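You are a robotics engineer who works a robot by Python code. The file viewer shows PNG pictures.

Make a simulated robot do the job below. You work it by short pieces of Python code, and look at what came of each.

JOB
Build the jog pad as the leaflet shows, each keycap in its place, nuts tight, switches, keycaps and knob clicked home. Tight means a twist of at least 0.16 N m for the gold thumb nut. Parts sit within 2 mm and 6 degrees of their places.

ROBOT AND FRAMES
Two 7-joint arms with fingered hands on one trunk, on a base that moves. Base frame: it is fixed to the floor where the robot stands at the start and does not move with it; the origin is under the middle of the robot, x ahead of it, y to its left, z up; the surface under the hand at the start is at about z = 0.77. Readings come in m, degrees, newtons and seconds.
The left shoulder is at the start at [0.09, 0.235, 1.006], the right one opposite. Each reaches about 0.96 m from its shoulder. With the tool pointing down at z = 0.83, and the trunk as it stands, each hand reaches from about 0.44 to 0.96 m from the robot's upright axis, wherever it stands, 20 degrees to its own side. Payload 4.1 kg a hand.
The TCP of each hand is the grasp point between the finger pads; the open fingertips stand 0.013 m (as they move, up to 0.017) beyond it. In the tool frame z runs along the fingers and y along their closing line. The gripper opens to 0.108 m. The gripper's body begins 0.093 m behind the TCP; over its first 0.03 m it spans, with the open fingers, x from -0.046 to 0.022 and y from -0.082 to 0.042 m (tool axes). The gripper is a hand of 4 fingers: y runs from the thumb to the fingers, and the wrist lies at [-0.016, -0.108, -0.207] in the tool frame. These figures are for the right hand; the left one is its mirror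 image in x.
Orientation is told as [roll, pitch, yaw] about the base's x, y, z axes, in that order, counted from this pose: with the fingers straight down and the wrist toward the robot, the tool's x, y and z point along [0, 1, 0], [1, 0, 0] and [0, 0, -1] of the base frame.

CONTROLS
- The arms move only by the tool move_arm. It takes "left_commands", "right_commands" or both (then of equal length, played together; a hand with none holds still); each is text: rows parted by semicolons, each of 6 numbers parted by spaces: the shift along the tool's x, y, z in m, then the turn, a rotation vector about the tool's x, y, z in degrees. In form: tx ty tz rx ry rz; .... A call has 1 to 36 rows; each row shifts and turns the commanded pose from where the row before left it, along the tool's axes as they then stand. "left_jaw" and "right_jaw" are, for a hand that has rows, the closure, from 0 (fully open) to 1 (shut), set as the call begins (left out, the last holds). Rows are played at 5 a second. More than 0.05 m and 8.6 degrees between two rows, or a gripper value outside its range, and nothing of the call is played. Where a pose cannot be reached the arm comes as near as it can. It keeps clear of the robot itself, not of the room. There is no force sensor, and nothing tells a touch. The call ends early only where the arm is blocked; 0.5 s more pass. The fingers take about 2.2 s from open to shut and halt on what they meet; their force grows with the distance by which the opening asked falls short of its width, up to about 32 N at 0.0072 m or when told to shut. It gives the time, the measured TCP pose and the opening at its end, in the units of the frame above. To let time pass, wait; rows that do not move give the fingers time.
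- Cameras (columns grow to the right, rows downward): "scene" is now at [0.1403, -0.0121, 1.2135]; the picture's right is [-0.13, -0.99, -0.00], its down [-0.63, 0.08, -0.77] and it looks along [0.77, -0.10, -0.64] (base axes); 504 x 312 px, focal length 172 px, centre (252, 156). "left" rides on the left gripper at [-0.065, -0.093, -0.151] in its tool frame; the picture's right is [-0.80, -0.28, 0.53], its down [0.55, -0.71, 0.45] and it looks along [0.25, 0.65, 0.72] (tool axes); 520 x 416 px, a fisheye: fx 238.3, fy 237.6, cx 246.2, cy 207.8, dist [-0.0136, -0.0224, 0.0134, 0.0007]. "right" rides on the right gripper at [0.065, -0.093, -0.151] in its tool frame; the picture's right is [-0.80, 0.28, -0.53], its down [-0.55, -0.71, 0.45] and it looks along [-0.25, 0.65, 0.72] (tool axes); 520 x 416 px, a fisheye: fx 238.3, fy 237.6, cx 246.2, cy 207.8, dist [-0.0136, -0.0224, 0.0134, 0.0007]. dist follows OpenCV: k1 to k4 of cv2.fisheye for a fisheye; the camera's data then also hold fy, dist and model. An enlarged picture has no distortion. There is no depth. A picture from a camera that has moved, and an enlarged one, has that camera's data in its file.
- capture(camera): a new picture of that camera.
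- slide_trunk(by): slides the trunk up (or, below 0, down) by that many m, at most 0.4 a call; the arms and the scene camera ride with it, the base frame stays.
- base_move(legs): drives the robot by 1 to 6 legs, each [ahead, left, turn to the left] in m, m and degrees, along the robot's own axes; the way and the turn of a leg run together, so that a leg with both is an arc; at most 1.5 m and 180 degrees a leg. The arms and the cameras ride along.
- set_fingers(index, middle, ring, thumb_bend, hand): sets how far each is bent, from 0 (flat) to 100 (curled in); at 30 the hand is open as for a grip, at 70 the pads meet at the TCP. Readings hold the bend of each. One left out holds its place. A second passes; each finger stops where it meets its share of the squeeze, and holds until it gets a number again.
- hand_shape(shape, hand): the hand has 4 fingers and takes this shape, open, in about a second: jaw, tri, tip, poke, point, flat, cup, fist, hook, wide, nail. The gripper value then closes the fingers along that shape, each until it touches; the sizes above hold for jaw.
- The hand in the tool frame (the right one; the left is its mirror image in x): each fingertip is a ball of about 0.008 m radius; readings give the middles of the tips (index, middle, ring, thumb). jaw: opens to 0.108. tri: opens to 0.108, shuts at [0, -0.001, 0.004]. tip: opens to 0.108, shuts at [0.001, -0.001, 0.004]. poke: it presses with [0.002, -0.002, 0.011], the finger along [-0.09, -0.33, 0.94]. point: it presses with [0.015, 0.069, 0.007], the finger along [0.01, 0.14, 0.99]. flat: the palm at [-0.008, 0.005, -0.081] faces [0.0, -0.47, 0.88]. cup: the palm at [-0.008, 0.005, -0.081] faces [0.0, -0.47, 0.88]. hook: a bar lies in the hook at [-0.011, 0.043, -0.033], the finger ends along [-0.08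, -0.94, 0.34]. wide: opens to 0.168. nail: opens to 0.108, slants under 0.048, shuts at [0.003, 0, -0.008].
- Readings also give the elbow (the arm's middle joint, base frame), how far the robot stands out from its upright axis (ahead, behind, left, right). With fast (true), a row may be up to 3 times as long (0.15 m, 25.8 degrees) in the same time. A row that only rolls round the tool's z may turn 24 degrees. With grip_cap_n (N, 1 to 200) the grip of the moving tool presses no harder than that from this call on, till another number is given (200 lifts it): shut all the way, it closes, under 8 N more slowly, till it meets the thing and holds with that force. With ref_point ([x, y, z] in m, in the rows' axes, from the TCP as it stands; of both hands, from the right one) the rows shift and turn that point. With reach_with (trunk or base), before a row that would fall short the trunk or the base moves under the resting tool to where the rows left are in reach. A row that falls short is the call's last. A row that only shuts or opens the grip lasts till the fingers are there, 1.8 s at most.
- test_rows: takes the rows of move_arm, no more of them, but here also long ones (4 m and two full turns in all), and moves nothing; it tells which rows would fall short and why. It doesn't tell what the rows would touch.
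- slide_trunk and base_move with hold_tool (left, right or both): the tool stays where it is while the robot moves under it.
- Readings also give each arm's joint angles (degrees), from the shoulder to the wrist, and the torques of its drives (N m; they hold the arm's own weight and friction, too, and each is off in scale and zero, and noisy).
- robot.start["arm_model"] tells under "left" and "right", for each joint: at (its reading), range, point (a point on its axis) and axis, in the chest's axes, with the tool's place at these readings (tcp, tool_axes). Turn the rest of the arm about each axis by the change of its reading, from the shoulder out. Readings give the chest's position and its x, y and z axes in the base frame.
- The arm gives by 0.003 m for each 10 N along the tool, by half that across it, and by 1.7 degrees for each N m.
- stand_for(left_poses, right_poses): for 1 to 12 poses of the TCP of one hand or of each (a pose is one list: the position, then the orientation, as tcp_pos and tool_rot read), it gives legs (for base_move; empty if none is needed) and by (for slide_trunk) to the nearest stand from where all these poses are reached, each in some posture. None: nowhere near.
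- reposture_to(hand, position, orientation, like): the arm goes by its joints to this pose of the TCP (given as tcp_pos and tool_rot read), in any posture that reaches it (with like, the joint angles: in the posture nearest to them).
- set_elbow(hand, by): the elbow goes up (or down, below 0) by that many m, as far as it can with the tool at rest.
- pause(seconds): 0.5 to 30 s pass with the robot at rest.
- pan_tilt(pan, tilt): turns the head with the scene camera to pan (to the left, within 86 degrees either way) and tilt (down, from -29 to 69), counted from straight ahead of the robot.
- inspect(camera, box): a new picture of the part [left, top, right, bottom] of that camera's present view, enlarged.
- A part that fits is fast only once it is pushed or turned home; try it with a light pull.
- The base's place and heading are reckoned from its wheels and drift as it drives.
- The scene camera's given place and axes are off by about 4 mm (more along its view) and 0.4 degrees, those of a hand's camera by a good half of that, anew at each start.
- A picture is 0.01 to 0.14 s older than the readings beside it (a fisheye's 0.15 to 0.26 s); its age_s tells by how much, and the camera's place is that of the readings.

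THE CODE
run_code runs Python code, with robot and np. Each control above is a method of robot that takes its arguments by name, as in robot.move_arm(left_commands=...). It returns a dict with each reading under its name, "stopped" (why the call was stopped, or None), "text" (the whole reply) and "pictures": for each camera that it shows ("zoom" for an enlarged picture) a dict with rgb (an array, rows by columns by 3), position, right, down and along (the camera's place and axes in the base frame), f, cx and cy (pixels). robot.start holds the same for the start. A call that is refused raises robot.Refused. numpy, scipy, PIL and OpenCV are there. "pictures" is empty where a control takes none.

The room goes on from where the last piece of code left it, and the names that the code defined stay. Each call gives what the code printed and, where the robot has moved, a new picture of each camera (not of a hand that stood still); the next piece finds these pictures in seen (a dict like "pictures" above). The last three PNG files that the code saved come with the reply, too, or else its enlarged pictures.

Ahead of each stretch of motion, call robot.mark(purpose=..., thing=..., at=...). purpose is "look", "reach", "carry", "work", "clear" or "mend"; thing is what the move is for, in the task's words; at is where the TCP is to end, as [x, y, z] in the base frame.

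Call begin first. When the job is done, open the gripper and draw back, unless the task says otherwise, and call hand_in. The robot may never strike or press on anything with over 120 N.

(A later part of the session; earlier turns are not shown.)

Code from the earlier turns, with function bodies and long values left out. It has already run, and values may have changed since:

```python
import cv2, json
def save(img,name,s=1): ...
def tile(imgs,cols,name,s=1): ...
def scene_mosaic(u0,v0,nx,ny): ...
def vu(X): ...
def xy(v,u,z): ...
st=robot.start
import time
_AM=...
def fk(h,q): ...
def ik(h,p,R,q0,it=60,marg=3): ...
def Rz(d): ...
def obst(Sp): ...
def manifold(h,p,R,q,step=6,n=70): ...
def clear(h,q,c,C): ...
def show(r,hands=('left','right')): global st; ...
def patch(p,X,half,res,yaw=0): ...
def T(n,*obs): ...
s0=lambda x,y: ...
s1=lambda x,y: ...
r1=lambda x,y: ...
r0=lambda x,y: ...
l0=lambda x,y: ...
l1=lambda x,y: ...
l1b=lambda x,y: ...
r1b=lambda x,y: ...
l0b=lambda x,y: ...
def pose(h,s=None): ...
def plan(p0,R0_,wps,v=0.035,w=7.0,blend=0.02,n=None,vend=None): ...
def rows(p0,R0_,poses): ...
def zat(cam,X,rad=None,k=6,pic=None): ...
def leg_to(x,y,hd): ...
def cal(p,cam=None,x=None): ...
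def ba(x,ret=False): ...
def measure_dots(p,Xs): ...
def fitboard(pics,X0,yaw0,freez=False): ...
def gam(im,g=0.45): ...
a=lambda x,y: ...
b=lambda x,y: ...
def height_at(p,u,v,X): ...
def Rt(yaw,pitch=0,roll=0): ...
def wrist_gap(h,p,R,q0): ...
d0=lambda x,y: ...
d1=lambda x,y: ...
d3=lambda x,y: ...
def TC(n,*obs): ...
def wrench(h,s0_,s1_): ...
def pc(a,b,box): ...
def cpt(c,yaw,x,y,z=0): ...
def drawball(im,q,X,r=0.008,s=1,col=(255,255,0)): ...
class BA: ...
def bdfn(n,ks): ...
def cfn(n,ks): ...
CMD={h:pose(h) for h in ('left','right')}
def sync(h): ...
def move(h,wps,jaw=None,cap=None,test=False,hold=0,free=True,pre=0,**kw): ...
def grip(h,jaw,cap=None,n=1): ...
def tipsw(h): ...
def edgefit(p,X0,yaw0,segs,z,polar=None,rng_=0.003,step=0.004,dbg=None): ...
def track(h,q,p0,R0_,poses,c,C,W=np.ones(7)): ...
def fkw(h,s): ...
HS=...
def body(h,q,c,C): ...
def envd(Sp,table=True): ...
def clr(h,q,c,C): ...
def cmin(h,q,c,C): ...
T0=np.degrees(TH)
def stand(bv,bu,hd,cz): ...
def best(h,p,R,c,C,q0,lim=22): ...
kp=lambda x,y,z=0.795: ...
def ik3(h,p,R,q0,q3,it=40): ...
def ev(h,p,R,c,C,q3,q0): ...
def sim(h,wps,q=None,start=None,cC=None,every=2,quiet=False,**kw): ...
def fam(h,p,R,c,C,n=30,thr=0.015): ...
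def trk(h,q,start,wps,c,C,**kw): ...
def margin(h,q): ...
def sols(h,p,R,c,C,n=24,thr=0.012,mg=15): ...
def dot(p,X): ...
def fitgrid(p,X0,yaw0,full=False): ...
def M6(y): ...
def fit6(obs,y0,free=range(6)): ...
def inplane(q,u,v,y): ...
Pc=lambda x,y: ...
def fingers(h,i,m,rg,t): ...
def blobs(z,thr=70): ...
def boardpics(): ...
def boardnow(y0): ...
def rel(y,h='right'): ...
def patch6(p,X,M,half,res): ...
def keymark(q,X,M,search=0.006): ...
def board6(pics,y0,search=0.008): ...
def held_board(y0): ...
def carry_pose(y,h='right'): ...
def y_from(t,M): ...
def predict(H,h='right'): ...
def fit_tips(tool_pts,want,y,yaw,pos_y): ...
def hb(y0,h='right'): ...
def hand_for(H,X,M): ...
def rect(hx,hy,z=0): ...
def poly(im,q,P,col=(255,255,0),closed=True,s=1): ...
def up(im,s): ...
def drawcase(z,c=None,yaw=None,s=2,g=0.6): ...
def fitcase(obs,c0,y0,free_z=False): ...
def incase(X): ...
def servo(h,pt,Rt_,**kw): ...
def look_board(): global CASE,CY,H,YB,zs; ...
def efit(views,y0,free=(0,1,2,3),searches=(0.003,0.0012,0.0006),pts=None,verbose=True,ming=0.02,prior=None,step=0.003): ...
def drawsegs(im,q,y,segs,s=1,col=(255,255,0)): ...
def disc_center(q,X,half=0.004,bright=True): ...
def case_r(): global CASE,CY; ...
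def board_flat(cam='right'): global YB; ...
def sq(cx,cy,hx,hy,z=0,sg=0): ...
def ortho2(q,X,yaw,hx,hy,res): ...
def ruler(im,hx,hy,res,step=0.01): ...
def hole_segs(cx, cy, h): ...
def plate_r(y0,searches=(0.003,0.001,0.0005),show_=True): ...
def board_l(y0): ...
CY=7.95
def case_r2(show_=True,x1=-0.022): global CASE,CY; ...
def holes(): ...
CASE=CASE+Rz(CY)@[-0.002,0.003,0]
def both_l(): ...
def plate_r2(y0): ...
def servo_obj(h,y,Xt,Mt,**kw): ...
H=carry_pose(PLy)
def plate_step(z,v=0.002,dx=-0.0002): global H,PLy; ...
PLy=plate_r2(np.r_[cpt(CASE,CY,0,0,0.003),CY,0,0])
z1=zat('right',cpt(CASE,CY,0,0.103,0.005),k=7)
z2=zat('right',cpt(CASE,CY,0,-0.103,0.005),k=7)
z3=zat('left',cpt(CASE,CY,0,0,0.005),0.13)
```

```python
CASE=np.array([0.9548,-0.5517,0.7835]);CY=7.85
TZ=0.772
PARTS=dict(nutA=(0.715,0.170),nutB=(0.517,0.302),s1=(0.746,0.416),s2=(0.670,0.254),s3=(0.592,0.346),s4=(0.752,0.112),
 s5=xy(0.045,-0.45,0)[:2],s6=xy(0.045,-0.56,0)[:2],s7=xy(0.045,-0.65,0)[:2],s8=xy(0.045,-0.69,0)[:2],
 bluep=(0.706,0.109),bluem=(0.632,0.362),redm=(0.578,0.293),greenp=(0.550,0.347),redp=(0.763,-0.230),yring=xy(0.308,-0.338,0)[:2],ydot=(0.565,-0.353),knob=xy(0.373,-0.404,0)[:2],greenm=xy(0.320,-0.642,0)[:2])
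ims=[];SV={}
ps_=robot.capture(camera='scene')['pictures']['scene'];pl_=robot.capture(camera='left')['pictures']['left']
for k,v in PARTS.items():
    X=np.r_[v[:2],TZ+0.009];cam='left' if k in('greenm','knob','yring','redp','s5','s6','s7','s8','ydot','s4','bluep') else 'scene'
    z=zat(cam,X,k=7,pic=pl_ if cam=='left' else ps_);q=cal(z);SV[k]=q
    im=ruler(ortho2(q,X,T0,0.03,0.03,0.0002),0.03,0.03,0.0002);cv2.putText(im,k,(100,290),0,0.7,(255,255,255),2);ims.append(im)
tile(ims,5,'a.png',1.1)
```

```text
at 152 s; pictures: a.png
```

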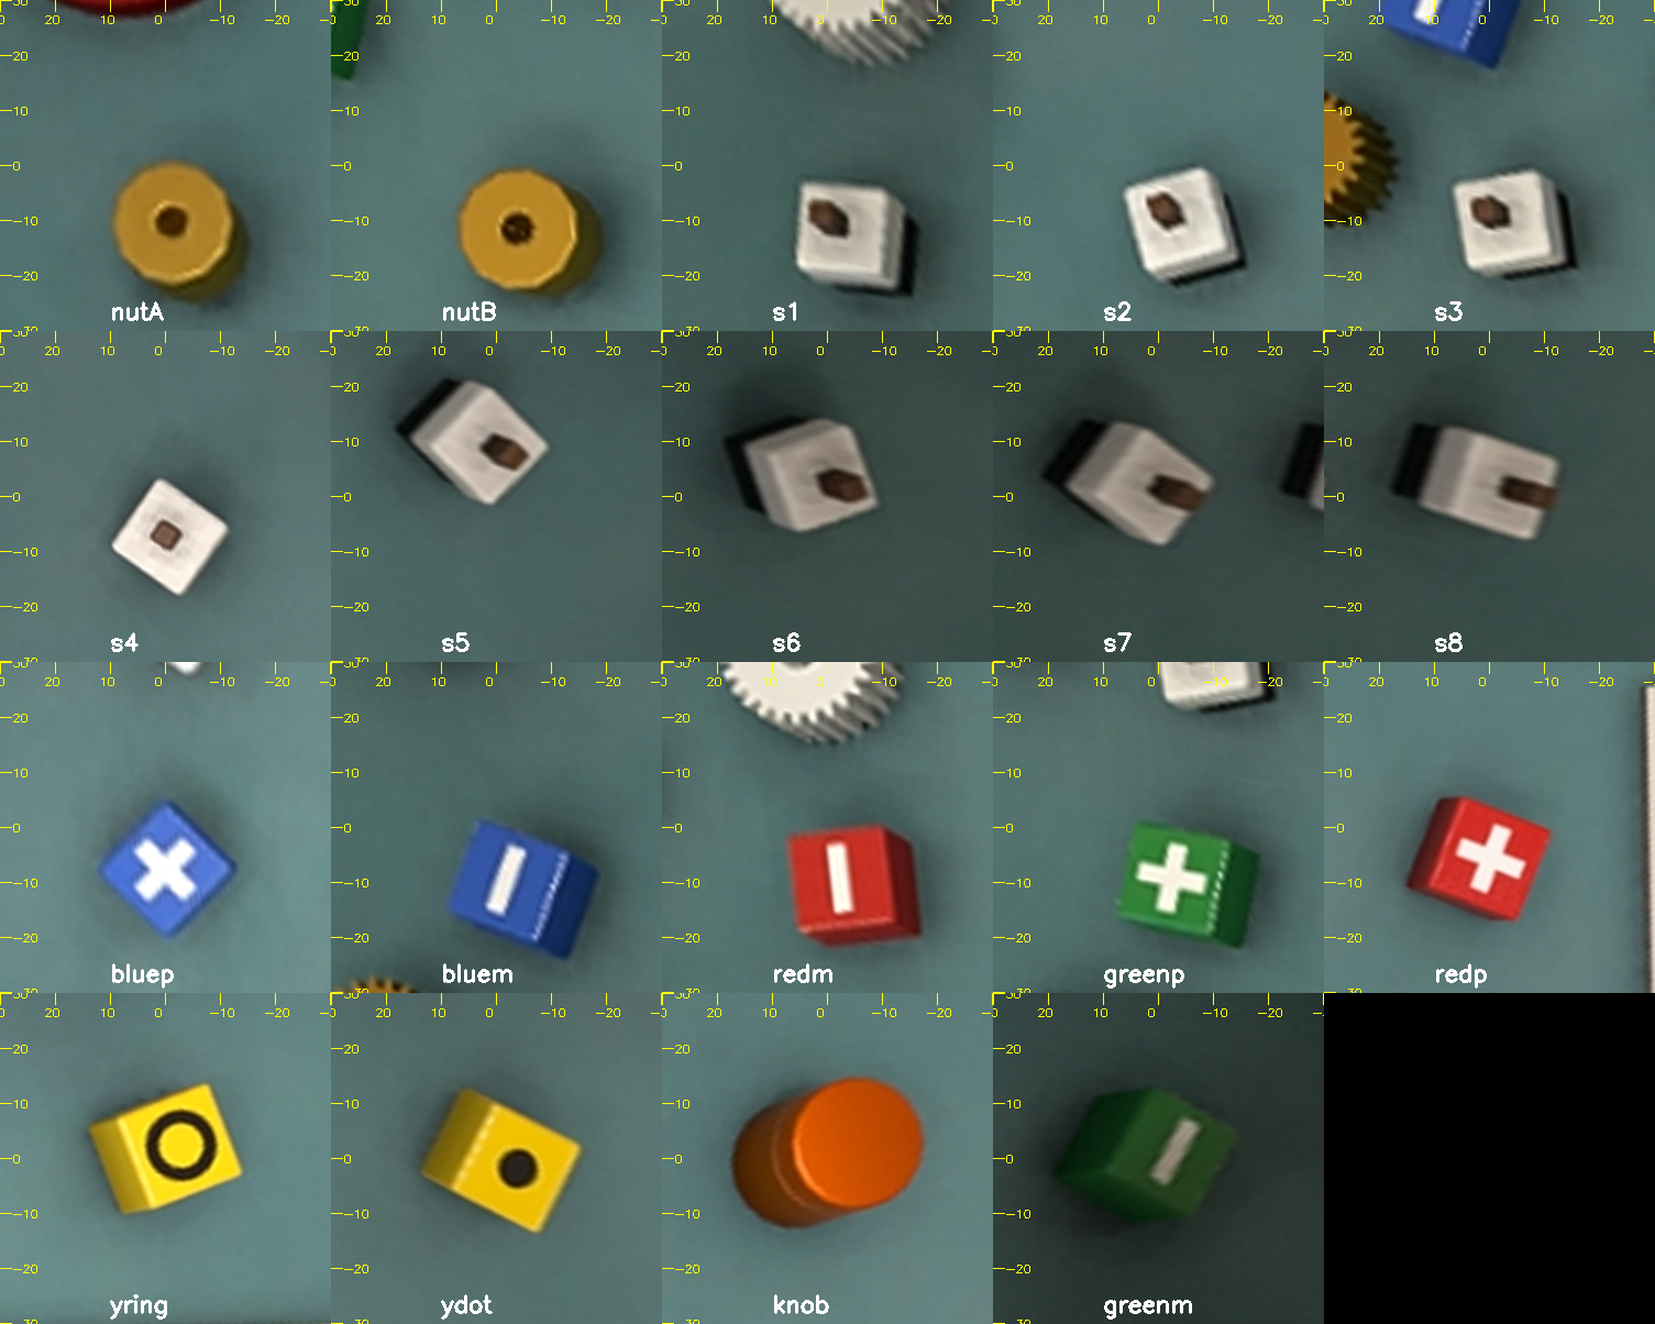

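```python
OFF=dict(nutA=(-10,-1),nutB=(-11.5,-4),s1=(-11,-3),s2=(-10,-3),s3=(-10,-2),s4=(-7,-1),s5=(9.5,2.5),s6=(3,2),s7=(2,2),s8=(2,0),bluep=(-7.5,0),bluem=(-9.5,-1.5),redm=(-9,-2),greenp=(-9.5,-2.5),redp=(-5.5,0),yring=(2,-3),ydot=(-2,-4),knob=(1,1),greenm=(1,-3))
PYAW=dict(nutA=0,nutB=0,s1=-5,s2=12,s3=5,s4=-35,s5=-42,s6=15,s7=-35,s8=-17,bluep=45,bluem=-18,redm=5,greenp=-13,redp=-20,yring=18,ydot=-27,knob=0,greenm=-24)
PV={k:vu(np.r_[PARTS[k][:2],0])[:2]+np.array(OFF[k])/1000 for k in PARTS}
for k in PV: print(k,np.round(PV[k],3),end='; ')
print(); print(_AM['left'][5].T); print(HS)
p,R,P,A=fk('left',np.array(st['left_joint angles']));print(np.round(P,3));print('q7 axis in tool',R.T@A[6],'wrist',R.T@(P[5]-p),R.T@(P[6]-p))
print(st['text'][:1500])
M_=scene_mosaic
save(ims[0],'a.png',0.3)
```

```text
nutA [0.234 0.145]; nutB [0.049 0.293]; s1 [0.289 0.384]; s2 [0.197 0.231]; s3 [0.129 0.332]; s4 [0.268 0.083]; s5 [ 0.054 -0.448]; s6 [ 0.048 -0.558]; s7 [ 0.047 -0.648]; s8 [ 0.047 -0.69 ]; bluep [0.221 0.086]; bluem [0.171 0.344]; redm [0.111 0.28 ]; greenp [0.088 0.336]; redp [ 0.245 -0.257]; yring [ 0.31  -0.341]; ydot [ 0.039 -0.363]; knob [ 0.374 -0.403]; greenm [ 0.321 -0.645]; 
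[[ -66.  -23. -147.    2. -164. -115. -172.]
 [ 170.  147.  147.  144.  164.  115.  172.]]
[[ 0.     0.    -0.     0.012]
 [ 0.     0.045 -0.035  0.014]
 [-0.02   0.055 -0.03   0.014]
 [-0.035  0.06  -0.025  0.014]
 [ 0.    -0.035 -0.04   0.016]
 [-0.013  0.015 -0.085  0.035]
 [-0.013 -0.02  -0.11   0.036]
 [-0.016 -0.055 -0.14   0.036]
 [-0.016 -0.08  -0.17   0.037]
 [ 0.068 -0.098 -0.158  0.024]]
[[ 0.066  0.167  0.   ]
 [ 0.084  0.238  0.009]
 [ 0.165  0.308 -0.032]
 [ 0.376  0.452 -0.119]
 [ 0.434  0.368 -0.078]
 [ 0.555  0.192  0.016]
 [ 0.561  0.159 -0.027]]
q7 axis in tool [-0.     -0.6018 -0.7986] wrist [ 0.0162 -0.1082 -0.2069] [ 0.0162 -0.0751 -0.163 ]
clock: 152.2
left_tcp_pos: [0.8064, -0.0428, 1.1916]
left_tool_rot: [0.1, -0.1, -74.2]
left_width: 0.1074
left_shape: jaw
left_bend: [30.0, 30.0, 30.0, 30.0]
left_fingertips: [[-0.0089, 0.0611, 0.0042], [0.0107, 0.0615, 0.0041], [0.0291, 0.0619, -0.0001], [0.0067, -0.0614, 0.0024]]
left_joint angles: [53.2, 45.8, -36.6, 120.0, 83.6, -79.1, -6.8]
left_joint torques: [21.71, 6.78, 8.13, 3.2, -0.65, 1.03, 0.21]
left_elbow: [0.5787, 0.3065, 1.2662]
right_tcp_pos: [0.9556, -0.5464, 0.7966]
right_tool_rot: [7.3, 0.1, 9.1]
right_width: 0.0716
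right_shape: fingers
right_bend: [44.0, 44.0, 44.0, 42.0]
right_fingertips: [[0.0074, 0.0422, 0.0045], [-0.0088, 0.0424, 0.0048], [-0.0282, 0.0427, 0.0], [-0.0045, -0.0428, 0.0026]]
right_joint angles: [64.1, 8.6, 123.2, 50.0, -33.4, -54.0, -83.1]
right_joint torques: [24.02, 8.37, -6.73, 0.51, 0.22, -0.21, 0.03]
right_elbow: [0.6981, -0.3957, 1.2152]
trunk travel left (down, up): [-0.894, 0.046]
robot x, y, heading: [0.2463, -0.1843, 6.1]
stands out: [0.742, 0.289, 0.532, 0.53]
chest position: [0.2545, -0.1808, 1.3876]
chest axes: [[0.9946, 0.1038, -0.0047], [-0.1038, 0.9946, 0.0002], [0.0046, 0.0003, 1.0]]
head pan, tilt: [-10.0, 61.9]
at 152 s; pictures: a.png
```

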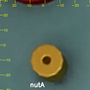

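```python
def TR(yaw,pitch=0,roll=0): return Rt(T0+yaw,pitch,roll)
CYt=CY-T0
def best_on(h,p,R,c,C,q0,ret=False):
    q,ok=ik(h,C.T@(p-c),C.T@R,q0,60,marg=3)
    if not ok: return None
    F=manifold(h,C.T@(p-c),C.T@R,q,12,10);sc=[]
    for f in F:
        a,w,hd=clr(h,f,c,C);sc.append(min(margin(h,f)/25,min(a[0],w[0])/0.04,(f[3]-10)/25))
    i=int(np.argmax(sc));return F[i],sc[i]
TG={'cL':(kp(0,0.103),CYt-90),'cR':(kp(0,-0.103),CYt-90),'cRb':(kp(0.015,-0.03),CYt-90),'cR-60':(kp(0,-0.103),CYt-65),'cR-115':(kp(0,-0.103),CYt-110),'cL-60':(kp(0,0.103),CYt-65),'cL-115':(kp(0,0.103),CYt-110)}
for k,yw in [('s1',-5),('s3',5),('nutB',0),('redm',5),('bluem',-18),('s4',-35),('redp',-20),('s5',-42),('s8',-17),('s7',-35),('ydot',-27),('greenm',-114),('yring',-72)]: TG[k]=(xy(*PV[k],0.78),yw)
q0=np.array([50,20,-60,70,70,-60,20.]);t0=time.time();RES=[]
for bv,bu,hd,cz in [(bv,bu,hd,cz) for bv in (-0.22,-0.27) for bu in (-0.36,-0.28,-0.2) for hd in (-20,-35,-50) for cz in (1.25,1.37)]:
    c,C=stand(bv,bu,hd,cz);o={}
    for k,(p,yw) in TG.items():
        b=best_on('left',p,TR(yw),c,C,q0);o[k]=-1 if b is None else b[1]
        if o[k]<0.2 and k in('cL','cR'):break
    if len(o)==len(TG): print((bv,bu,hd,cz),' '.join('%s %.1f'%kv for kv in o.items()))
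    if time.time()-t0>100:print('cut');break
Mo=scene_mosaic(84,104,4,3);Mo['cam']='scene';Mo=cal(Mo)
im=ortho2(Mo,xy(0.25,-0.15,TZ+0.005),T0,0.27,0.62,0.0008);save(im,'a.png',1)
```

```text
(-0.22, -0.36, -20, 1.25) cL 1.3 cR 1.0 cRb 0.7 cR-60 1.2 cR-115 -0.1 cL-60 1.4 cL-115 0.1 s1 2.1 s3 1.5 nutB -1.0 redm 1.5 bluem 1.5 s4 1.0 redp 0.5 s5 0.6 s8 0.5 s7 0.8 ydot 0.4 greenm 1.1 yring 1.2
(-0.22, -0.36, -35, 1.25) cL 1.3 cR 1.1 cRb 0.8 cR-60 1.8 cR-115 0.0 cL-60 1.5 cL-115 0.2 s1 1.6 s3 -1.0 nutB -1.0 redm -1.0 bluem -1.0 s4 1.3 redp 0.4 s5 0.5 s8 0.5 s7 0.8 ydot 0.3 greenm 1.1 yring 1.0
(-0.22, -0.36, -35, 1.37) cL 1.3 cR 1.0 cRb 0.8 cR-60 1.6 cR-115 -0.1 cL-60 1.8 cL-115 0.1 s1 -1.0 s3 -1.0 nutB -1.0 redm -1.0 bluem 1.1 s4 1.1 redp 1.2 s5 1.3 s8 0.9 s7 1.2 ydot 1.2 greenm 1.2 yring 1.2
(-0.22, -0.36, -50, 1.25) cL 1.2 cR 1.0 cRb 0.8 cR-60 1.8 cR-115 0.1 cL-60 1.4 cL-115 0.2 s1 -1.0 s3 -1.0 nutB -1.0 redm -1.0 bluem -1.0 s4 -1.0 redp 0.4 s5 0.3 s8 0.5 s7 0.5 ydot 0.3 greenm 1.4 yring 1.1
(-0.22, -0.36, -50, 1.37) cL 1.3 cR 1.1 cRb 0.8 cR-60 2.0 cR-115 -0.0 cL-60 2.1 cL-115 0.1 s1 -1.0 s3 -1.0 nutB -1.0 redm -1.0 bluem -1.0 s4 1.3 redp 1.2 s5 1.2 s8 0.9 s7 1.3 ydot 1.1 greenm 1.4 yring 1.2
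(-0.22, -0.28, -35, 1.25) cL 1.3 cR 1.1 cRb 0.8 cR-60 1.5 cR-115 -0.1 cL-60 1.7 cL-115 0.2 s1 1.6 s3 -1.0 nutB -1.0 redm -1.0 bluem 1.2 s4 1.1 redp 0.4 s5 0.8 s8 0.7 s7 1.0 ydot 0.6 greenm 1.1 yring 1.0
(-0.22, -0.28, -50, 1.25) cL 1.3 cR 1.0 cRb 0.8 cR-60 1.9 cR-115 0.1 cL-60 1.4 cL-115 0.2 s1 -1.0 s3 -1.0 nutB -1.0 redm -1.0 bluem -1.0 s4 -1.0 redp 0.3 s5 0.6 s8 0.4 s7 0.8 ydot 0.5 greenm 1.2 yring 1.0
(-0.22, -0.28, -50, 1.37) cL 1.2 cR 1.1 cRb 0.8 cR-60 1.8 cR-115 -0.1 cL-60 2.0 cL-115 0.2 s1 -1.0 s3 -1.0 nutB -1.0 redm -1.0 bluem -1.0 s4 1.1 redp 1.2 s5 1.4 s8 1.0 s7 1.2 ydot 1.3 greenm 1.2 yring 1.2
(-0.22, -0.2, -50, 1.25) cL 1.3 cR 1.1 cRb 0.8 cR-60 1.7 cR-115 -0.0 cL-60 1.6 cL-115 0.2 s1 -1.0 s3 -1.0 nutB -1.0 redm -1.0 bluem -1.0 s4 -1.0 redp 0.4 s5 0.7 s8 1.0 s7 1.1 ydot 0.8 greenm 1.0 yring 1.0
(-0.27, -0.36, -35, 1.25) cL 1.3 cR 1.0 cRb 0.7 cR-60 1.3 cR-115 -0.1 cL-60 1.5 cL-115 0.1 s1 1.3 s3 1.4 nutB -1.0 redm -1.0 bluem 1.3 s4 1.0 redp 0.6 s5 0.4 s8 0.8 s7 1.0 ydot 0.3 greenm 1.1 yring 1.2
(-0.27, -0.36, -35, 1.37) cL 1.1 cR 0.8 cRb 0.5 cR-60 1.1 cR-115 -1.0 cL-60 1.7 cL-115 0.2 s1 -1.0 s3 -1.0 nutB -1.0 redm -1.0 bluem 1.1 s4 1.4 redp 1.3 s5 1.2 s8 1.1 s7 1.4 ydot 1.1 greenm 1.3 yring 1.2
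(-0.27, -0.36, -50, 1.25) cL 1.3 cR 1.1 cRb 0.8 cR-60 1.8 cR-115 0.0 cL-60 1.7 cL-115 0.1 s1 -1.0 s3 -1.0 nutB -1.0 redm -1.0 bluem -1.0 s4 -1.0 redp 0.5 s5 0.3 s8 0.6 s7 0.6 ydot 0.2 greenm 1.1 yring 1.2
(-0.27, -0.36, -50, 1.37) cL 1.3 cR 1.0 cRb 0.7 cR-60 1.7 cR-115 -0.1 cL-60 2.2 cL-115 0.2 s1 -1.0 s3 0.6 nutB -1.0 redm 1.3 bluem -1.0 s4 1.5 redp 1.2 s5 1.1 s8 1.0 s7 1.4 ydot 1.1 greenm 1.3 yring 1.2
(-0.27, -0.28, -35, 1.25) cL 1.3 cR 0.9 cRb 0.6 cR-60 0.9 cR-115 -1.0 cL-60 1.5 cL-115 0.1 s1 1.6 s3 -1.0 nutB -1.0 redm -1.0 bluem 1.3 s4 0.7 redp 0.6 s5 0.8 s8 0.9 s7 1.1 ydot 0.6 greenm 1.1 yring 1.2
(-0.27, -0.28, -50, 1.25) cL 1.3 cR 1.1 cRb 0.8 cR-60 1.6 cR-115 -0.1 cL-60 1.7 cL-115 0.2 s1 1.2 s3 -1.0 nutB -1.0 redm -1.0 bluem -1.0 s4 -1.0 redp 0.4 s5 0.6 s8 0.7 s7 1.0 ydot 0.4 greenm 1.1 yring 1.1
(-0.27, -0.28, -50, 1.37) cL 1.2 cR 0.9 cRb 0.6 cR-60 1.4 cR-115 -1.0 cL-60 2.0 cL-115 0.1 s1 -1.0 s3 1.4 nutB -1.0 redm -1.0 bluem -1.0 s4 1.2 redp 1.2 s5 1.3 s8 1.1 s7 1.3 ydot 1.2 greenm 1.3 yring 1.2
(-0.27, -0.2, -50, 1.25) cL 1.3 cR 0.9 cRb 0.7 cR-60 1.1 cR-115 -1.0 cL-60 1.8 cL-115 0.2 s1 1.5 s3 -1.0 nutB -1.0 redm -1.0 bluem -1.0 s4 0.7 redp 0.6 s5 0.8 s8 1.1 s7 1.3 ydot 0.7 greenm 1.1 yring 1.1
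[(1032.2, 1008.0, 312.0), (1032.2, 504.0, 312.0)]
at 152 s; pictures: a.png
```

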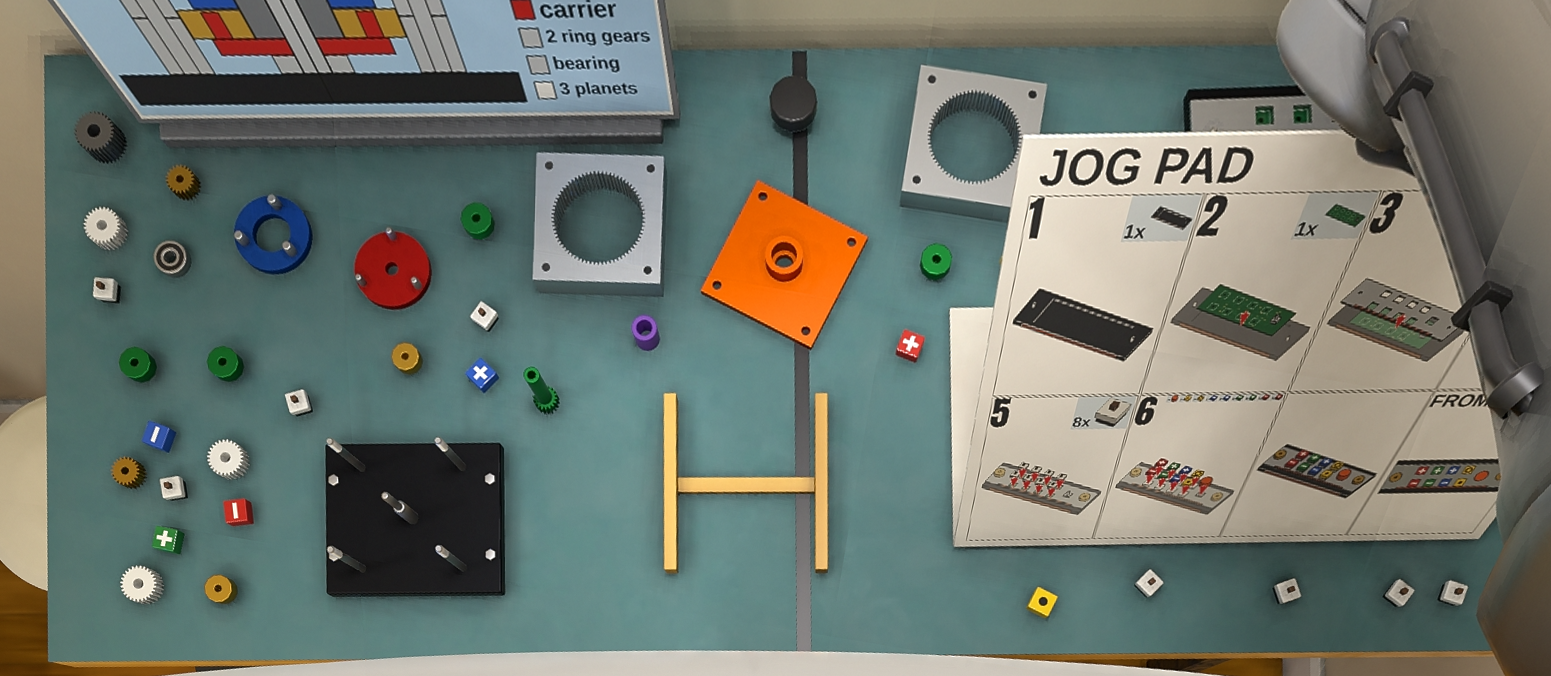

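```python
SEEDS=[np.array(s,float) for s in [[50,20,-60,70,70,-60,20],[20,60,-60,70,70,-60,20],[0,50,0,60,0,-50,0],[30,70,-100,70,70,-60,60],[-10,40,40,70,0,-60,-20]]]
def best2(p,R,c,C):
    b=None
    for s in SEEDS:
        x=best_on('left',p,R,c,C,s)
        if x is not None and x[0][5]<0 and (b is None or x[1]>b[1]): b=x
        if b is not None and b[1]>1.2: break
    return b
t0=time.time()
for bv,bu,hd,cz in [(-0.22,-0.36,-20,1.30),(-0.22,-0.36,-25,1.30),(-0.22,-0.40,-10,1.30),(-0.20,-0.36,-15,1.30),(-0.20,-0.32,-25,1.32),(-0.18,-0.36,-10,1.32),(-0.18,-0.32,-20,1.34),(-0.24,-0.36,-28,1.30)]:
    c,C=stand(bv,bu,hd,cz);o={}
    for k,(p,yw) in TG.items():
        if k in('cR-115','cL-115','nutB','cL-60','s7'):continue
        b=best2(p,TR(yw),c,C);o[k]=(-1,None) if b is None else (b[1],b[0])
    print((bv,bu,hd,cz),' '.join('%s %.1f'%(k,v[0]) for k,v in o.items()))
    if hd==-20 and bv==-0.22:
        for k,v in o.items(): print('    ',k,None if v[1] is None else np.round(v[1]).astype(int))
print(time.time()-t0)
save(ims[0],'a.png',0.3)
```

```text
(-0.22, -0.36, -20, 1.3) cL 1.2 cR 0.9 cRb 0.6 cR-60 1.1 s1 1.8 s3 1.6 redm 1.5 bluem 1.6 s4 1.4 redp 0.8 s5 0.9 s8 0.6 ydot 0.7 greenm 1.2 yring 1.2
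     cL [  68   40 -103   87   77  -15   -1]
     cR [ 69   7 -87  44  99 -32 -28]
     cRb [ 66  20 -88  62  90 -29 -19]
     cR-60 [  76   10 -118   57   52  -15   63]
     s1 [-19  56  29  54  88 -50 -50]
     s3 [-26  23  63  90  56 -70 -41]
     redm [-28  15  62 101  54 -71 -37]
     bluem [-26  37  56  74  74 -73 -63]
     s4 [-18  20  38 108  55 -79 -47]
     redp [  54   61 -126  123  -17  -66  130]
     s5 [-31   0 -50 121 -28 -62  13]
     s8 [  44   -8 -100   86    8  -99  115]
     ydot [-39   9 -49 126 -37 -59  31]
     greenm [  75   15 -104   65  126  -27  -56]
     yring [ 46  61 -99 109   8 -20  58]
(-0.22, -0.36, -25, 1.3) cL 1.3 cR 1.0 cRb 0.7 cR-60 1.3 s1 1.6 s3 1.6 redm 1.4 bluem 1.5 s4 1.4 redp 0.8 s5 0.9 s8 0.6 ydot 0.7 greenm 1.2 yring 1.2
(-0.22, -0.4, -10, 1.3) cL 1.1 cR -1.0 cRb 0.5 cR-60 0.7 s1 0.8 s3 1.8 redm 1.7 bluem 1.9 s4 1.7 redp 1.0 s5 0.9 s8 0.5 ydot 0.7 greenm 1.2 yring 1.2
(-0.2, -0.36, -15, 1.3) cL 1.3 cR 0.9 cRb 0.6 cR-60 1.0 s1 2.0 s3 1.7 redm 1.5 bluem 1.6 s4 1.6 redp 0.8 s5 1.0 s8 0.4 ydot 0.8 greenm 1.2 yring 1.2
(-0.2, -0.32, -25, 1.32) cL 1.3 cR 0.9 cRb 0.7 cR-60 1.2 s1 1.9 s3 1.5 redm 1.2 bluem 1.4 s4 1.3 redp 0.9 s5 1.2 s8 0.4 ydot 1.0 greenm 1.2 yring 1.2
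(-0.18, -0.36, -10, 1.32) cL 1.2 cR -1.0 cRb 0.6 cR-60 0.7 s1 1.9 s3 1.7 redm 1.6 bluem 1.7 s4 1.7 redp 1.0 s5 1.1 s8 0.2 ydot 0.9 greenm 1.0 yring 1.2
(-0.18, -0.32, -20, 1.34) cL 1.3 cR -1.0 cRb 0.6 cR-60 0.9 s1 2.1 s3 1.5 redm 1.2 bluem 1.5 s4 1.3 redp 1.0 s5 1.3 s8 0.2 ydot 1.2 greenm 1.2 yring 1.2
(-0.24, -0.36, -28, 1.3) cL 1.3 cR 0.9 cRb 0.7 cR-60 1.2 s1 1.4 s3 1.6 redm 1.4 bluem 1.5 s4 1.5 redp 0.8 s5 0.8 s8 0.8 ydot 0.7 greenm 1.2 yring 1.2
22.25094962120056
at 152 s; pictures: a.png
```

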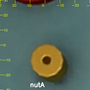

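```python
for S_ in [(-0.22,-0.36,-25,1.32)]:
    c,C=stand(*S_);print(S_)
    for k in ['cL','cRb','cR','cR-60']:
        p,yw=TG[k];R=TR(yw);q,ok=ik('left',C.T@(p-c),C.T@R,SEEDS[0],60);print(k)
        for f in manifold('left',C.T@(p-c),C.T@R,q,16,12):
            pp,RR,P,A=fk('left',f);a,w,hd=clr('left',f,c,C)
            if a[0]>-0.02: print('   ',np.round(f).astype(int),'elbow',np.round(vu(C@P[3]+c),2),a,w,hd)
save(ims[0],'a.png',0.3)
```

```text
(-0.22, -0.36, -25, 1.32)
cL
    [ 24  18 -22  86  48 -70 -38] elbow [ 0.15 -0.17  1.  ] (-0.003, 'leaf') (0.04, 'back') (0.051, 'back')
    [ 26  25 -32  86  53 -63 -32] elbow [ 0.18 -0.14  1.02] (0.013, 'leaf') (0.041, 'back') (0.051, 'back')
    [ 30  31 -41  87  58 -56 -27] elbow [ 0.21 -0.12  1.04] (0.025, 'leaf') (0.043, 'back') (0.051, 'back')
    [ 34  36 -52  88  62 -48 -21] elbow [ 0.23 -0.1   1.07] (0.038, 'leaf') (0.045, 'back') (0.051, 'back')
    [ 40  41 -62  88  66 -41 -17] elbow [ 0.26 -0.1   1.11] (0.05, 'leaf') (0.046, 'back') (0.051, 'back')
    [ 46  44 -73  89  68 -33 -12] elbow [ 0.28 -0.1   1.14] (0.061, 'leaf') (0.047, 'back') (0.051, 'back')
    [ 52  45 -84  89  70 -26  -6] elbow [ 0.3  -0.11  1.17] (0.068, 'leaf') (0.048, 'back') (0.051, 'back')
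    [ 58  46 -95  89  70 -18   0] elbow [ 0.31 -0.12  1.2 ] (0.073, 'leaf') (0.051, 'back') (0.051, 'back')
    [  64   45 -105   89   67  -12    8] elbow [ 0.32 -0.14  1.22] (0.075, 'leaf') (0.049, 'back') (0.051, 'back')
    [  67   44 -111   88   60   -7   18] elbow [ 0.33 -0.15  1.24] (0.078, 'leaf') (0.046, 'back') (0.051, 'back')
    [  68   44 -115   87   50   -3   29] elbow [ 0.33 -0.16  1.24] (0.082, 'leaf') (0.043, 'back') (0.051, 'back')
    [  69   43 -118   85   40   -1   40] elbow [ 0.33 -0.16  1.24] (0.088, 'leaf') (0.04, 'back') (0.051, 'back')
    [  69   43 -119   83   29    2   51] elbow [ 0.33 -0.16  1.24] (0.092, 'back') (0.039, 'back') (0.051, 'back')
    [  68   43 -119   81   18    4   62] elbow [ 0.33 -0.16  1.24] (0.081, 'back') (0.039, 'back') (0.051, 'back')
    [  68   43 -118   78    6    6   73] elbow [ 0.33 -0.15  1.23] (0.07, 'back') (0.041, 'back') (0.051, 'back')
    [  66   43 -116   76   -5    8   83] elbow [ 0.33 -0.15  1.23] (0.059, 'back') (0.045, 'back') (0.051, 'back')
    [  65   44 -113   73  -17   10   93] elbow [ 0.32 -0.15  1.22] (0.048, 'back') (0.048, 'back') (0.051, 'back')
cRb
    [ 46  19 -52  64  63 -48 -25] elbow [ 0.24 -0.25  1.08] (-0.007, 'leaf') (0.024, 'back') (0.031, 'back')
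    [ 50  22 -63  65  69 -42 -21] elbow [ 0.26 -0.24  1.11] (0.014, 'leaf') (0.025, 'back') (0.031, 'back')
    [ 55  25 -74  66  76 -35 -17] elbow [ 0.28 -0.24  1.13] (0.041, 'leaf') (0.026, 'back') (0.031, 'back')
    [ 60  26 -85  66  82 -28 -15] elbow [ 0.3  -0.25  1.16] (0.069, 'leaf') (0.026, 'back') (0.031, 'back')
    [ 66  26 -95  67  90 -21 -13] elbow [ 0.31 -0.26  1.19] (0.088, 'leaf') (0.027, 'back') (0.031, 'back')
    [  71   25 -104   66  100  -16  -15] elbow [ 0.31 -0.28  1.21] (0.091, 'leaf') (0.026, 'back') (0.031, 'back')
    [  74   24 -110   65  111  -12  -21] elbow [ 0.31 -0.29  1.23] (0.09, 'back') (0.025, 'back') (0.031, 'back')
    [  77   22 -114   64  123  -11  -30] elbow [ 0.31 -0.31  1.24] (0.086, 'back') (0.023, 'back') (0.031, 'back')
    [  78   21 -116   62  136  -11  -39] elbow [ 0.31 -0.32  1.25] (0.079, 'back') (0.02, 'back') (0.031, 'back')
    [  79   20 -119   59  148  -12  -49] elbow [ 0.3  -0.33  1.25] (0.071, 'back') (0.019, 'back') (0.031, 'back')
    [  81   18 -121   57  160  -14  -58] elbow [ 0.3  -0.34  1.26] (0.063, 'back') (0.019, 'back') (0.031, 'back')
cR
    [ 61 -21  53  32 -11 -59 -69] elbow [ 0.15 -0.45  1.14] (0.006, 'leaf') (0.034, 'back') (0.044, 'back')
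    [ 57 -20  41  34  -2 -60 -66] elbow [ 0.15 -0.44  1.12] (-0.005, 'leaf') (0.033, 'back') (0.044, 'back')
    [ 54 -18  29  36   6 -61 -62] elbow [ 0.15 -0.43  1.11] (-0.015, 'leaf') (0.032, 'back') (0.044, 'back')
    [ 50   4 -41  48  55 -50 -32] elbow [ 0.21 -0.34  1.09] (-0.017, 'leaf') (0.034, 'back') (0.044, 'back')
    [ 52   8 -52  49  63 -46 -28] elbow [ 0.23 -0.33  1.1 ] (-0.003, 'leaf') (0.036, 'back') (0.044, 'back')
    [ 56  11 -63  50  72 -40 -24] elbow [ 0.24 -0.32  1.12] (0.004, 'leaf') (0.037, 'back') (0.044, 'back')
    [ 60  13 -74  51  80 -35 -21] elbow [ 0.26 -0.32  1.14] (0.023, 'leaf') (0.038, 'back') (0.044, 'back')
    [ 64  14 -85  51  90 -29 -20] elbow [ 0.27 -0.33  1.16] (0.048, 'leaf') (0.038, 'back') (0.044, 'back')
    [ 68  14 -95  51 100 -24 -21] elbow [ 0.27 -0.34  1.18] (0.071, 'leaf') (0.038, 'back') (0.044, 'back')
    [  72   13 -102   50  112  -21  -25] elbow [ 0.28 -0.35  1.2 ] (0.077, 'leaf') (0.037, 'back') (0.044, 'back')
    [  75   12 -108   48  124  -19  -32] elbow [ 0.27 -0.37  1.21] (0.081, 'leaf') (0.034, 'back') (0.044, 'back')
    [  77   10 -113   46  137  -19  -40] elbow [ 0.27 -0.38  1.22] (0.085, 'leaf') (0.032, 'back') (0.044, 'back')
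    [  78    8 -117   43  149  -19  -48] elbow [ 0.26 -0.39  1.23] (0.085, 'back') (0.031, 'back') (0.044, 'back')
    [  79    6 -122   39  162  -21  -55] elbow [ 0.26 -0.4   1.23] (0.078, 'back') (0.031, 'back') (0.044, 'back')
cR-60
    [ 51  12 -67  59  38 -40  26] elbow [ 0.23 -0.3   1.09] (-0.016, 'leaf') (0.086, 'back') (0.022, 'back')
    [ 55  15 -78  60  42 -35  34] elbow [ 0.25 -0.3   1.11] (0.0, 'leaf') (0.085, 'back') (0.022, 'back')
    [ 60  17 -89  60  44 -30  43] elbow [ 0.27 -0.3   1.14] (0.028, 'leaf') (0.084, 'back') (0.022, 'back')
    [ 65  17 -99  60  44 -25  53] elbow [ 0.28 -0.31  1.16] (0.041, 'leaf') (0.081, 'back') (0.022, 'back')
    [  69   17 -109   60   43  -20   63] elbow [ 0.28 -0.32  1.19] (0.047, 'leaf') (0.079, 'back') (0.022, 'back')
    [  73   16 -118   59   40  -15   75] elbow [ 0.29 -0.33  1.2 ] (0.054, 'leaf') (0.079, 'back') (0.022, 'back')
    [  75   15 -124   58   34  -11   87] elbow [ 0.29 -0.34  1.21] (0.062, 'leaf') (0.08, 'back') (0.022, 'back')
    [  77   14 -129   57   26   -8   99] elbow [ 0.28 -0.35  1.22] (0.07, 'leaf') (0.083, 'back') (0.022, 'back')
    [  78   13 -133   54   17   -5  111] elbow [ 0.28 -0.36  1.22] (0.078, 'leaf') (0.088, 'back') (0.022, 'back')
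    [  78   12 -135   52    7   -2  123] elbow [ 0.28 -0.36  1.23] (0.078, 'back') (0.085, 'back') (0.022, 'back')
    [  78   12 -135   49   -3    0  134] elbow [ 0.28 -0.36  1.22] (0.067, 'back') (0.081, 'back') (0.022, 'back')
    [  77   12 -134   47  -15    3  144] elbow [ 0.28 -0.36  1.22] (0.056, 'back') (0.079, 'back') (0.022, 'back')
    [  77   12 -132   44  -27    5  154] elbow [ 0.28 -0.36  1.22] (0.048, 'back') (0.079, 'back') (0.022, 'back')
at 152 s; pictures: a.png
```

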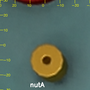

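```python
def simq(h,q,start,wps,cC,v=0.04,w=8,blend=0.04,verbose=False):
    c,C=cC;ps=plan(start[0],start[1],wps,v=v,w=w,blend=blend);o=track(h,q,start[0],start[1],ps,c,C);worst=(9,);mg=999;Q=np.array([q]+[x for x,_ in o])
    for i,(qq,e) in enumerate(o):
        cl=clr(h,qq,c,C);m=min(cl)
        if m[0]<worst[0]: worst=(m[0],m[1],cl.index(m),i)
        mg=min(mg,margin(h,qq))
        if verbose and i%2==0: print('   ',i,np.round(vu(ps[i][0]),3),np.round(qq).astype(int),cl)
    print('  n',len(ps),'worst',worst,'margin %.0f'%mg,'maxstep %.0f'%np.abs(np.diff(Q,axis=0)).max(),'end',np.round(o[-1][0]).astype(int),'SHORT' if max(e for _,e in o)>1e-3 else '')
    return o[-1][0],ps[-1]
def route(k,yw,key):
    """waypoints from above the case to the part, and back"""
    X=xy(*PV[k],0.78);K=kp(*key,0.80);Rk=TR(CYt-90);Rp=TR(yw)
    if PV[k][0]>0.28 and PV[k][1]<-0.3: via=[]
    elif PV[k][1]>-0.3: via=[(xy(0.39,-0.42,0.87),Rk),(xy(0.31,-0.24,0.88),None)]
    else: via=[(xy(0.39,-0.42,0.87),Rk),(xy(0.30,-0.22,0.90),None),(xy(0.12,-0.21,0.90),None),(xy(0.03,-0.32,0.88),None)]
    out=[(K+[0,0,0.05],None)]+via+[(X+[0,0,0.08],Rp),(X,Rp)]
    back=[(X+[0,0,0.08],Rp)]+via[::-1]+[(K+[0,0,0.05],Rk),(K,Rk)]
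    return out,back
for S_ in [(-0.22,-0.36,-25,1.33),(-0.24,-0.36,-30,1.38)]:
    cC=stand(*S_);c,C=cC;print(S_);K=kp(0,0,0.80);Rk=TR(CYt-90)
    qk,ok=ik('left',C.T@(K-c),C.T@Rk,[55,30,-78,75,72,-33,-15],60);print(np.round(qk))
    for k,yw in [('nutA',-30),('nutB',0),('s1',-5),('s3',5),('redm',5),('s4',-35),('redp',-20),('s5',-132),('s5',-42),('s6',-75),('s8',-107),('ydot',-117)]:
        o_,b_=route(k,yw,(0,0));print(k,yw)
        q1,e1=simq('left',qk,(K,Rk),o_,cC);q2,e2=simq('left',q1,e1,b_,cC)
save(ims[0],'a.png',0.3)
```

```text
(-0.22, -0.36, -25, 1.33)
[ 53.  30. -77.  74.  71. -32. -10.]
nutA -30
  n 24 worst (0.022, 'leaf', 2, 7) margin 5 maxstep 12 end [-47  70 -16  91  15  10  44] 
  n 24 worst (0.024, 'leaf', 2, 14) margin 5 maxstep 12 end [ 57  31 -85  75  74 -27  -7] 
nutB 0
  n 29 worst (0.02, 'leaf', 2, 7) margin 1 maxstep 32 end [-57  29  37  92  87 -37 -44] 
  n 29 worst (-0.035, 'leaf', 0, 28) margin 1 maxstep 8 end [ 35  14 -35  71  50 -59 -31] 
s1 -5
  n 30 worst (0.022, 'leaf', 2, 7) margin 12 maxstep 12 end [-17  69 -53  30  28  41  70] 
  n 30 worst (0.023, 'leaf', 2, 20) margin 12 maxstep 12 end [ 56  31 -82  75  73 -29  -8] 
s3 5
  n 30 worst (0.02, 'leaf', 2, 8) margin 1 maxstep 45 end [-51  43  21  62 -49  28 102] 
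  n 30 worst (0.018, 'leaf', 2, 20) margin 1 maxstep 22 end [  71   29 -121   63    5   10   84] 
redm 5
  n 28 worst (0.019, 'leaf', 2, 7) margin 1 maxstep 32 end [-58  39  24  95  71 -23 -15] 
  n 28 worst (-0.024, 'leaf', 0, 27) margin 1 maxstep 8 end [ 37  18 -42  72  54 -55 -27] 
s4 -35
  n 23 worst (0.022, 'leaf', 2, 8) margin 14 maxstep 10 end [-40  73 -22  96  14   4  44] 
  n 23 worst (0.021, 'leaf', 2, 13) margin 14 maxstep 11 end [ 57  31 -85  75  74 -27  -7] 
redp -20
  n 18 worst (-0.005, 'leaf', 2, 9) margin 12 maxstep 13 end [-10  49 -48 120 -14 -59  73] 
  n 18 worst (-0.007, 'leaf', 2, 7) margin 11 maxstep 13 end [ 55  31 -80  75  72 -30  -9] 
s5 -132
  n 26 worst (-0.003, 'leaf', 2, 14) margin 1 maxstep 27 end [  57   39 -121  118   16  -21   23] 
  n 26 worst (0.001, 'leaf', 2, 10) margin 1 maxstep 8 end [  75   28 -125   72   51    3   43] 
s5 -42
  n 26 worst (-0.012, 'leaf', 2, 24) margin 1 maxstep 42 end [  48   27 -127  122  -13  -89  122] SHORT
  n 26 worst (-0.014, 'leaf', 2, 0) margin 1 maxstep 31 end [ 58  29 -88  51 -60  27 123] SHORT
s6 -75
  n 29 worst (-0.003, 'leaf', 2, 28) margin 1 maxstep 24 end [  44   25 -109  112   -7  -61   80] 
  n 29 worst (0.003, 'leaf', 0, 0) margin 1 maxstep 11 end [  65   29 -108   55  -31   18  110] 
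s8 -107
  n 32 worst (-0.007, 'leaf', 0, 31) margin 1 maxstep 22 end [  60   11 -109   93   21  -32   51] 
  n 32 worst (-0.002, 'leaf', 2, 15) margin 1 maxstep 9 end [  71   29 -122   64    9    9   81] 
ydot -117
  n 24 worst (0.002, 'leaf', 2, 14) margin 1 maxstep 23 end [  40   53 -115  125   -4  -27   33] 
  n 24 worst (-0.001, 'leaf', 2, 7) margin 1 maxstep 8 end [  74   28 -125   70   41    5   53] 
(-0.24, -0.36, -30, 1.38)
[ 50.  31. -77.  66.  78. -28. -20.]
nutA -30
  n 24 worst (0.022, 'leaf', 2, 7) margin 10 maxstep 9 end [-43  65 -21  82  24  14  35] 
  n 24 worst (0.023, 'leaf', 2, 14) margin 10 maxstep 10 end [ 54  32 -86  66  84 -22 -18] 
nutB 0
  n 29 worst (0.02, 'leaf', 2, 7) margin 1 maxstep 59 end [-53  29  27  58 -48  35  86] 
  n 29 worst (0.021, 'leaf', 2, 19) margin 1 maxstep 20 end [ 54  30 -95  44 -37  23 105] 
s1 -5
  n 30 worst (0.022, 'leaf', 2, 7) margin 18 maxstep 52 end [  -5   63 -116   22   89   54   62] SHORT
  n 30 worst (0.023, 'leaf', 2, 20) margin 3 maxstep 27 end [  72   26 -117   57  157  -11  -63] SHORT
s3 5
  n 30 worst (0.02, 'leaf', 2, 8) margin 1 maxstep 13 end [-50  49  -3  58   5  21  65] 
  n 30 worst (0.018, 'leaf', 2, 20) margin 1 maxstep 12 end [  68   29 -126   63   52    9   42] 
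redm 5
  n 28 worst (0.019, 'leaf', 2, 7) margin 1 maxstep 42 end [-53  38  14  64 -36  20  90] 
  n 28 worst (0.019, 'leaf', 2, 18) margin 1 maxstep 15 end [  61   30 -114   52   -2   15   85] 
s4 -35
  n 23 worst (0.022, 'leaf', 2, 8) margin 17 maxstep 9 end [-37  67 -24  87  23   8  35] 
  n 23 worst (0.021, 'leaf', 2, 13) margin 17 maxstep 10 end [ 54  32 -86  66  84 -22 -18] 
redp -20
  n 18 worst (-0.005, 'leaf', 2, 9) margin 20 maxstep 14 end [-18  41 -37 110 -15 -50  67] 
  n 18 worst (-0.007, 'leaf', 2, 7) margin 20 maxstep 14 end [ 52  32 -82  66  81 -25 -19] 
s5 -132
  n 26 worst (-0.003, 'leaf', 2, 14) margin 3 maxstep 15 end [ 25  44 -83 116  46 -41 -27] 
  n 26 worst (0.001, 'leaf', 2, 10) margin 3 maxstep 16 end [ 53  32 -84  66  82 -23 -18] 
s5 -42
  n 26 worst (-0.012, 'leaf', 2, 24) margin 5 maxstep 12 end [-23  14 -50 110 -32 -54  42] 
  n 26 worst (-0.014, 'leaf', 2, 0) margin 5 maxstep 13 end [ 52  32 -81  66  81 -25 -19] 
s6 -75
  n 29 worst (-0.003, 'leaf', 2, 28) margin 4 maxstep 13 end [ -2  16 -61 105  -6 -55  20] 
  n 29 worst (0.004, 'leaf', 2, 0) margin 4 maxstep 13 end [ 51  31 -79  66  80 -26 -19] 
s8 -107
  n 32 worst (0.001, 'leaf', 2, 15) margin 3 maxstep 18 end [ 25  10 -71  88  28 -49  -2] 
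  n 32 worst (-0.002, 'leaf', 2, 15) margin 3 maxstep 16 end [ 52  32 -80  66  80 -26 -19] 
ydot -117
  n 24 worst (0.002, 'leaf', 2, 14) margin 3 maxstep 18 end [  7  53 -76 122  28 -36 -15] 
  n 24 worst (-0.001, 'leaf', 2, 7) margin 3 maxstep 18 end [ 53  32 -83  66  82 -24 -18]
at 152 s; pictures: a.png
```

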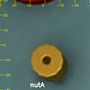

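```python
CT=[(kp(0,0.103,0.797),CYt-90),(kp(0,0.103,0.797),CYt-55),(kp(0,0.103,0.797),CYt-105),(kp(0.015,-0.03,0.80),CYt-90),(kp(0,-0.103,0.797),CYt-90),(kp(0,-0.103,0.797),CYt-55),(kp(0,-0.103,0.797),CYt-105)]
out=[];t0=time.time()
for bu in (-0.30,-0.22,-0.14):
  for hd in (-50,-65,-80):
    for cz in (1.22,1.31,1.39):
        cC=stand(-0.22,bu,hd,cz);c,C=cC;K=kp(0,0,0.80);Rk=TR(CYt-90)
        qk,ok=ik('left',C.T@(K-c),C.T@Rk,[55,30,-78,75,72,-33,-15],60)
        if not ok: continue
        F=[f for f in manifold('left',C.T@(K-c),C.T@Rk,qk,12,6) if f[5]<0];bb=None
        for f in F:
            if clr('left',f,c,C)[0][0]<0.035: continue
            Q=[];cl=[];sh=False
            for p,yw in CT:
                o=track('left',f,K,Rk,plan(K,Rk,[(p,TR(yw))],v=0.05,w=12),c,C);Q.append(o[-1][0]);sh|=o[-1][1]>1e-3;cl.append(clr('left',o[-1][0],c,C)[0][0])
            Q=np.array(Q);sc=min(min(cl)/0.035,np.abs(Q[:,5]).min()/25,min(margin('left',x) for x in Q)/25,(Q[:,3].min()-10)/30)-(9 if sh else 0)
            if bb is None or sc>bb[0]: bb=(sc,f,min(cl),np.abs(Q[:,5]).min(),min(margin('left',x) for x in Q),Q[:,3].min())
        if bb: print((bu,hd,cz),'sc %.2f'%bb[0],np.round(bb[1]).astype(int),'cl %.3f q6 %.0f mg %.0f q4 %.0f'%bb[2:])
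print(time.time()-t0);save(ims[0],'a.png',0.3)
```

```text
(-0.3, -50, 1.22) sc 0.76 [ 49  66 -76 104  55 -30  24] cl 0.027 q6 19 mg 26 q4 83
(-0.3, -50, 1.31) sc 0.23 [ 43  58 -78  92  50 -23  22] cl 0.012 q6 6 mg 38 q4 70
(-0.3, -50, 1.39) sc 0.11 [ 40  50 -80  79  52 -17  17] cl 0.004 q6 8 mg 31 q4 50
(-0.3, -65, 1.22) sc 0.36 [ 18  81 -52 112  49 -27  29] cl 0.015 q6 9 mg 21 q4 96
(-0.3, -65, 1.31) sc 0.23 [ 29  76 -77  97  22 -12  56] cl 0.035 q6 6 mg 33 q4 80
(-0.3, -65, 1.39) sc 0.26 [ 20  64 -67  86  32 -12  37] cl 0.020 q6 6 mg 31 q4 68
(-0.3, -80, 1.22) sc 0.30 [-28  89 -19 113  33 -15  46] cl 0.028 q6 8 mg 9 q4 104
(-0.3, -80, 1.31) sc 0.22 [-19  75 -26 104  37 -17  31] cl 0.008 q6 5 mg 26 q4 94
(-0.3, -80, 1.39) sc 0.15 [-11  68 -39  90  27  -9  38] cl 0.009 q6 4 mg 33 q4 76
(-0.22, -50, 1.22) sc 0.77 [ 55  56 -77  93  60 -32  21] cl 0.027 q6 25 mg 33 q4 65
(-0.22, -50, 1.31) sc 0.18 [ 54  49 -87  81  56 -21  24] cl 0.015 q6 4 mg 37 q4 45
(-0.22, -50, 1.39) sc -8.80 [ 51  41 -91  67  62 -13  16] cl 0.009 q6 10 mg 14 q4 16
(-0.22, -65, 1.22) sc 0.63 [ 34  74 -63 104  52 -30  29] cl 0.032 q6 16 mg 26 q4 83
(-0.22, -65, 1.31) sc 0.28 [ 30  65 -64  92  47 -24  27] cl 0.023 q6 7 mg 38 q4 70
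(-0.22, -65, 1.39) sc 0.14 [ 31  58 -73  78  42 -14  31] cl 0.019 q6 3 mg 5 q4 49
(-0.22, -80, 1.22) sc 0.23 [  8  92 -55 107  29 -13  59] cl 0.032 q6 6 mg 24 q4 94
(-0.22, -80, 1.31) sc 0.26 [  8  80 -58  94  17 -10  64] cl 0.034 q6 6 mg 36 q4 76
(-0.22, -80, 1.39) sc 0.26 [  5  67 -51  84  30 -11  41] cl 0.026 q6 6 mg 41 q4 64
(-0.14, -50, 1.22) sc -8.83 [  79   45 -113   79   71  -12   34] cl 0.006 q6 12 mg 6 q4 15
(-0.14, -50, 1.31) sc -8.73 [  71   36 -115   66   76   -6   28] cl 0.011 q6 12 mg 13 q4 18
(-0.14, -50, 1.39) sc -9.09 [ 49  24 -64  44  76 -28 -18] cl -0.003 q6 11 mg 14 q4 18
(-0.14, -65, 1.22) sc 0.89 [ 43  65 -65  93  58 -34  24] cl 0.031 q6 24 mg 34 q4 64
(-0.14, -65, 1.31) sc 0.34 [ 43  58 -75  81  54 -22  27] cl 0.019 q6 8 mg 41 q4 43
(-0.14, -65, 1.39) sc -8.82 [ 41  49 -78  66  59 -15  20] cl 0.011 q6 6 mg 13 q4 15
(-0.14, -80, 1.22) sc 0.45 [ 13  79 -41 101  54 -30  29] cl 0.026 q6 11 mg 28 q4 79
(-0.14, -80, 1.31) sc 0.23 [ 12  68 -43  90  50 -26  24] cl 0.008 q6 8 mg 40 q4 66
(-0.14, -80, 1.39) sc 0.17 [ 19  63 -61  76  43 -12  34] cl 0.024 q6 4 mg 10 q4 42
21.043244123458862
at 152 s; pictures: a.png
```

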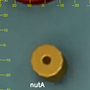

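```python
for bu,hd,cz in [(-0.2,-55,1.2),(-0.2,-55,1.15),(-0.24,-48,1.2),(-0.18,-55,1.17),(-0.22,-50,1.17),(-0.2,-52,1.22),(-0.26,-42,1.2),(-0.28,-38,1.22)]:
        cC=stand(-0.22,bu,hd,cz);c,C=cC;K=kp(0,0,0.80);Rk=TR(CYt-90)
        qk,ok=ik('left',C.T@(K-c),C.T@Rk,[55,50,-72,90,60,-33,20],60)
        F=[f for f in manifold('left',C.T@(K-c),C.T@Rk,qk,8,6) if f[5]<0];bb=None
        for f in F:
            if clr('left',f,c,C)[0][0]<0.035: continue
            Q=[];cl=[];sh=False
            for p,yw in CT:
                o=track('left',f,K,Rk,plan(K,Rk,[(p,TR(yw))],v=0.05,w=12),c,C);Q.append(o[-1][0]);sh|=o[-1][1]>1e-3;cl.append(clr('left',o[-1][0],c,C)[0][0])
            Q=np.array(Q);sc=min(min(cl)/0.035,np.abs(Q[:,5]).min()/25,min(margin('left',x) for x in Q)/25,(Q[:,3].min()-10)/30)-(9 if sh else 0)
            if bb is None or sc>bb[0]: bb=(sc,f,min(cl),np.abs(Q[:,5]).min(),min(margin('left',x) for x in Q),Q[:,3].min(),np.round(cl,3))
        if bb: print((bu,hd,cz),'sc %.2f'%bb[0],np.round(bb[1]).astype(int),'cl %.3f q6 %.0f mg %.0f q4 %.0f'%bb[2:6],bb[6])
print(np.round(kp(0,0),4),vu(kp(0,0)))
save(ims[0],'a.png',0.3)
```

```text
(-0.2, -55, 1.2) sc 0.93 [ 54  62 -77  96  59 -32  26] cl 0.038 q6 23 mg 30 q4 69 [0.046 0.048 0.042 0.052 0.071 0.038 0.067]
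(-0.2, -55, 1.15) sc 1.00 [ 62  66 -82 101  63 -32  28] cl 0.035 q6 25 mg 25 q4 74 [0.042 0.037 0.042 0.047 0.06  0.035 0.056]
(-0.24, -48, 1.2) sc 0.86 [ 61  58 -85  96  61 -30  25] cl 0.037 q6 21 mg 30 q4 70 [0.057 0.051 0.049 0.056 0.075 0.037 0.07 ]
(-0.18, -55, 1.17) sc 1.03 [ 58  62 -77  96  63 -35  25] cl 0.036 q6 27 mg 29 q4 67 [0.04  0.039 0.042 0.052 0.06  0.036 0.055]
(-0.22, -50, 1.17) sc 0.99 [ 63  61 -84  98  63 -32  26] cl 0.036 q6 25 mg 28 q4 71 [0.048 0.048 0.046 0.053 0.064 0.036 0.06 ]
(-0.2, -52, 1.22) sc 0.91 [ 56  56 -79  92  60 -31  23] cl 0.032 q6 23 mg 34 q4 62 [0.051 0.05  0.046 0.06  0.072 0.032 0.069]
(-0.26, -42, 1.2) sc 0.83 [ 64  52 -87  94  64 -30  21] cl 0.029 q6 24 mg 32 q4 66 [0.065 0.048 0.057 0.065 0.07  0.029 0.064]
(-0.28, -38, 1.22) sc 0.79 [ 68  48 -94  91  65 -25  21] cl 0.033 q6 20 mg 35 q4 61 [0.075 0.047 0.061 0.072 0.082 0.033 0.065]
[ 0.9548 -0.5517  0.795 ] [ 0.4086 -0.5965  0.795 ]
at 152 s; pictures: a.png
```

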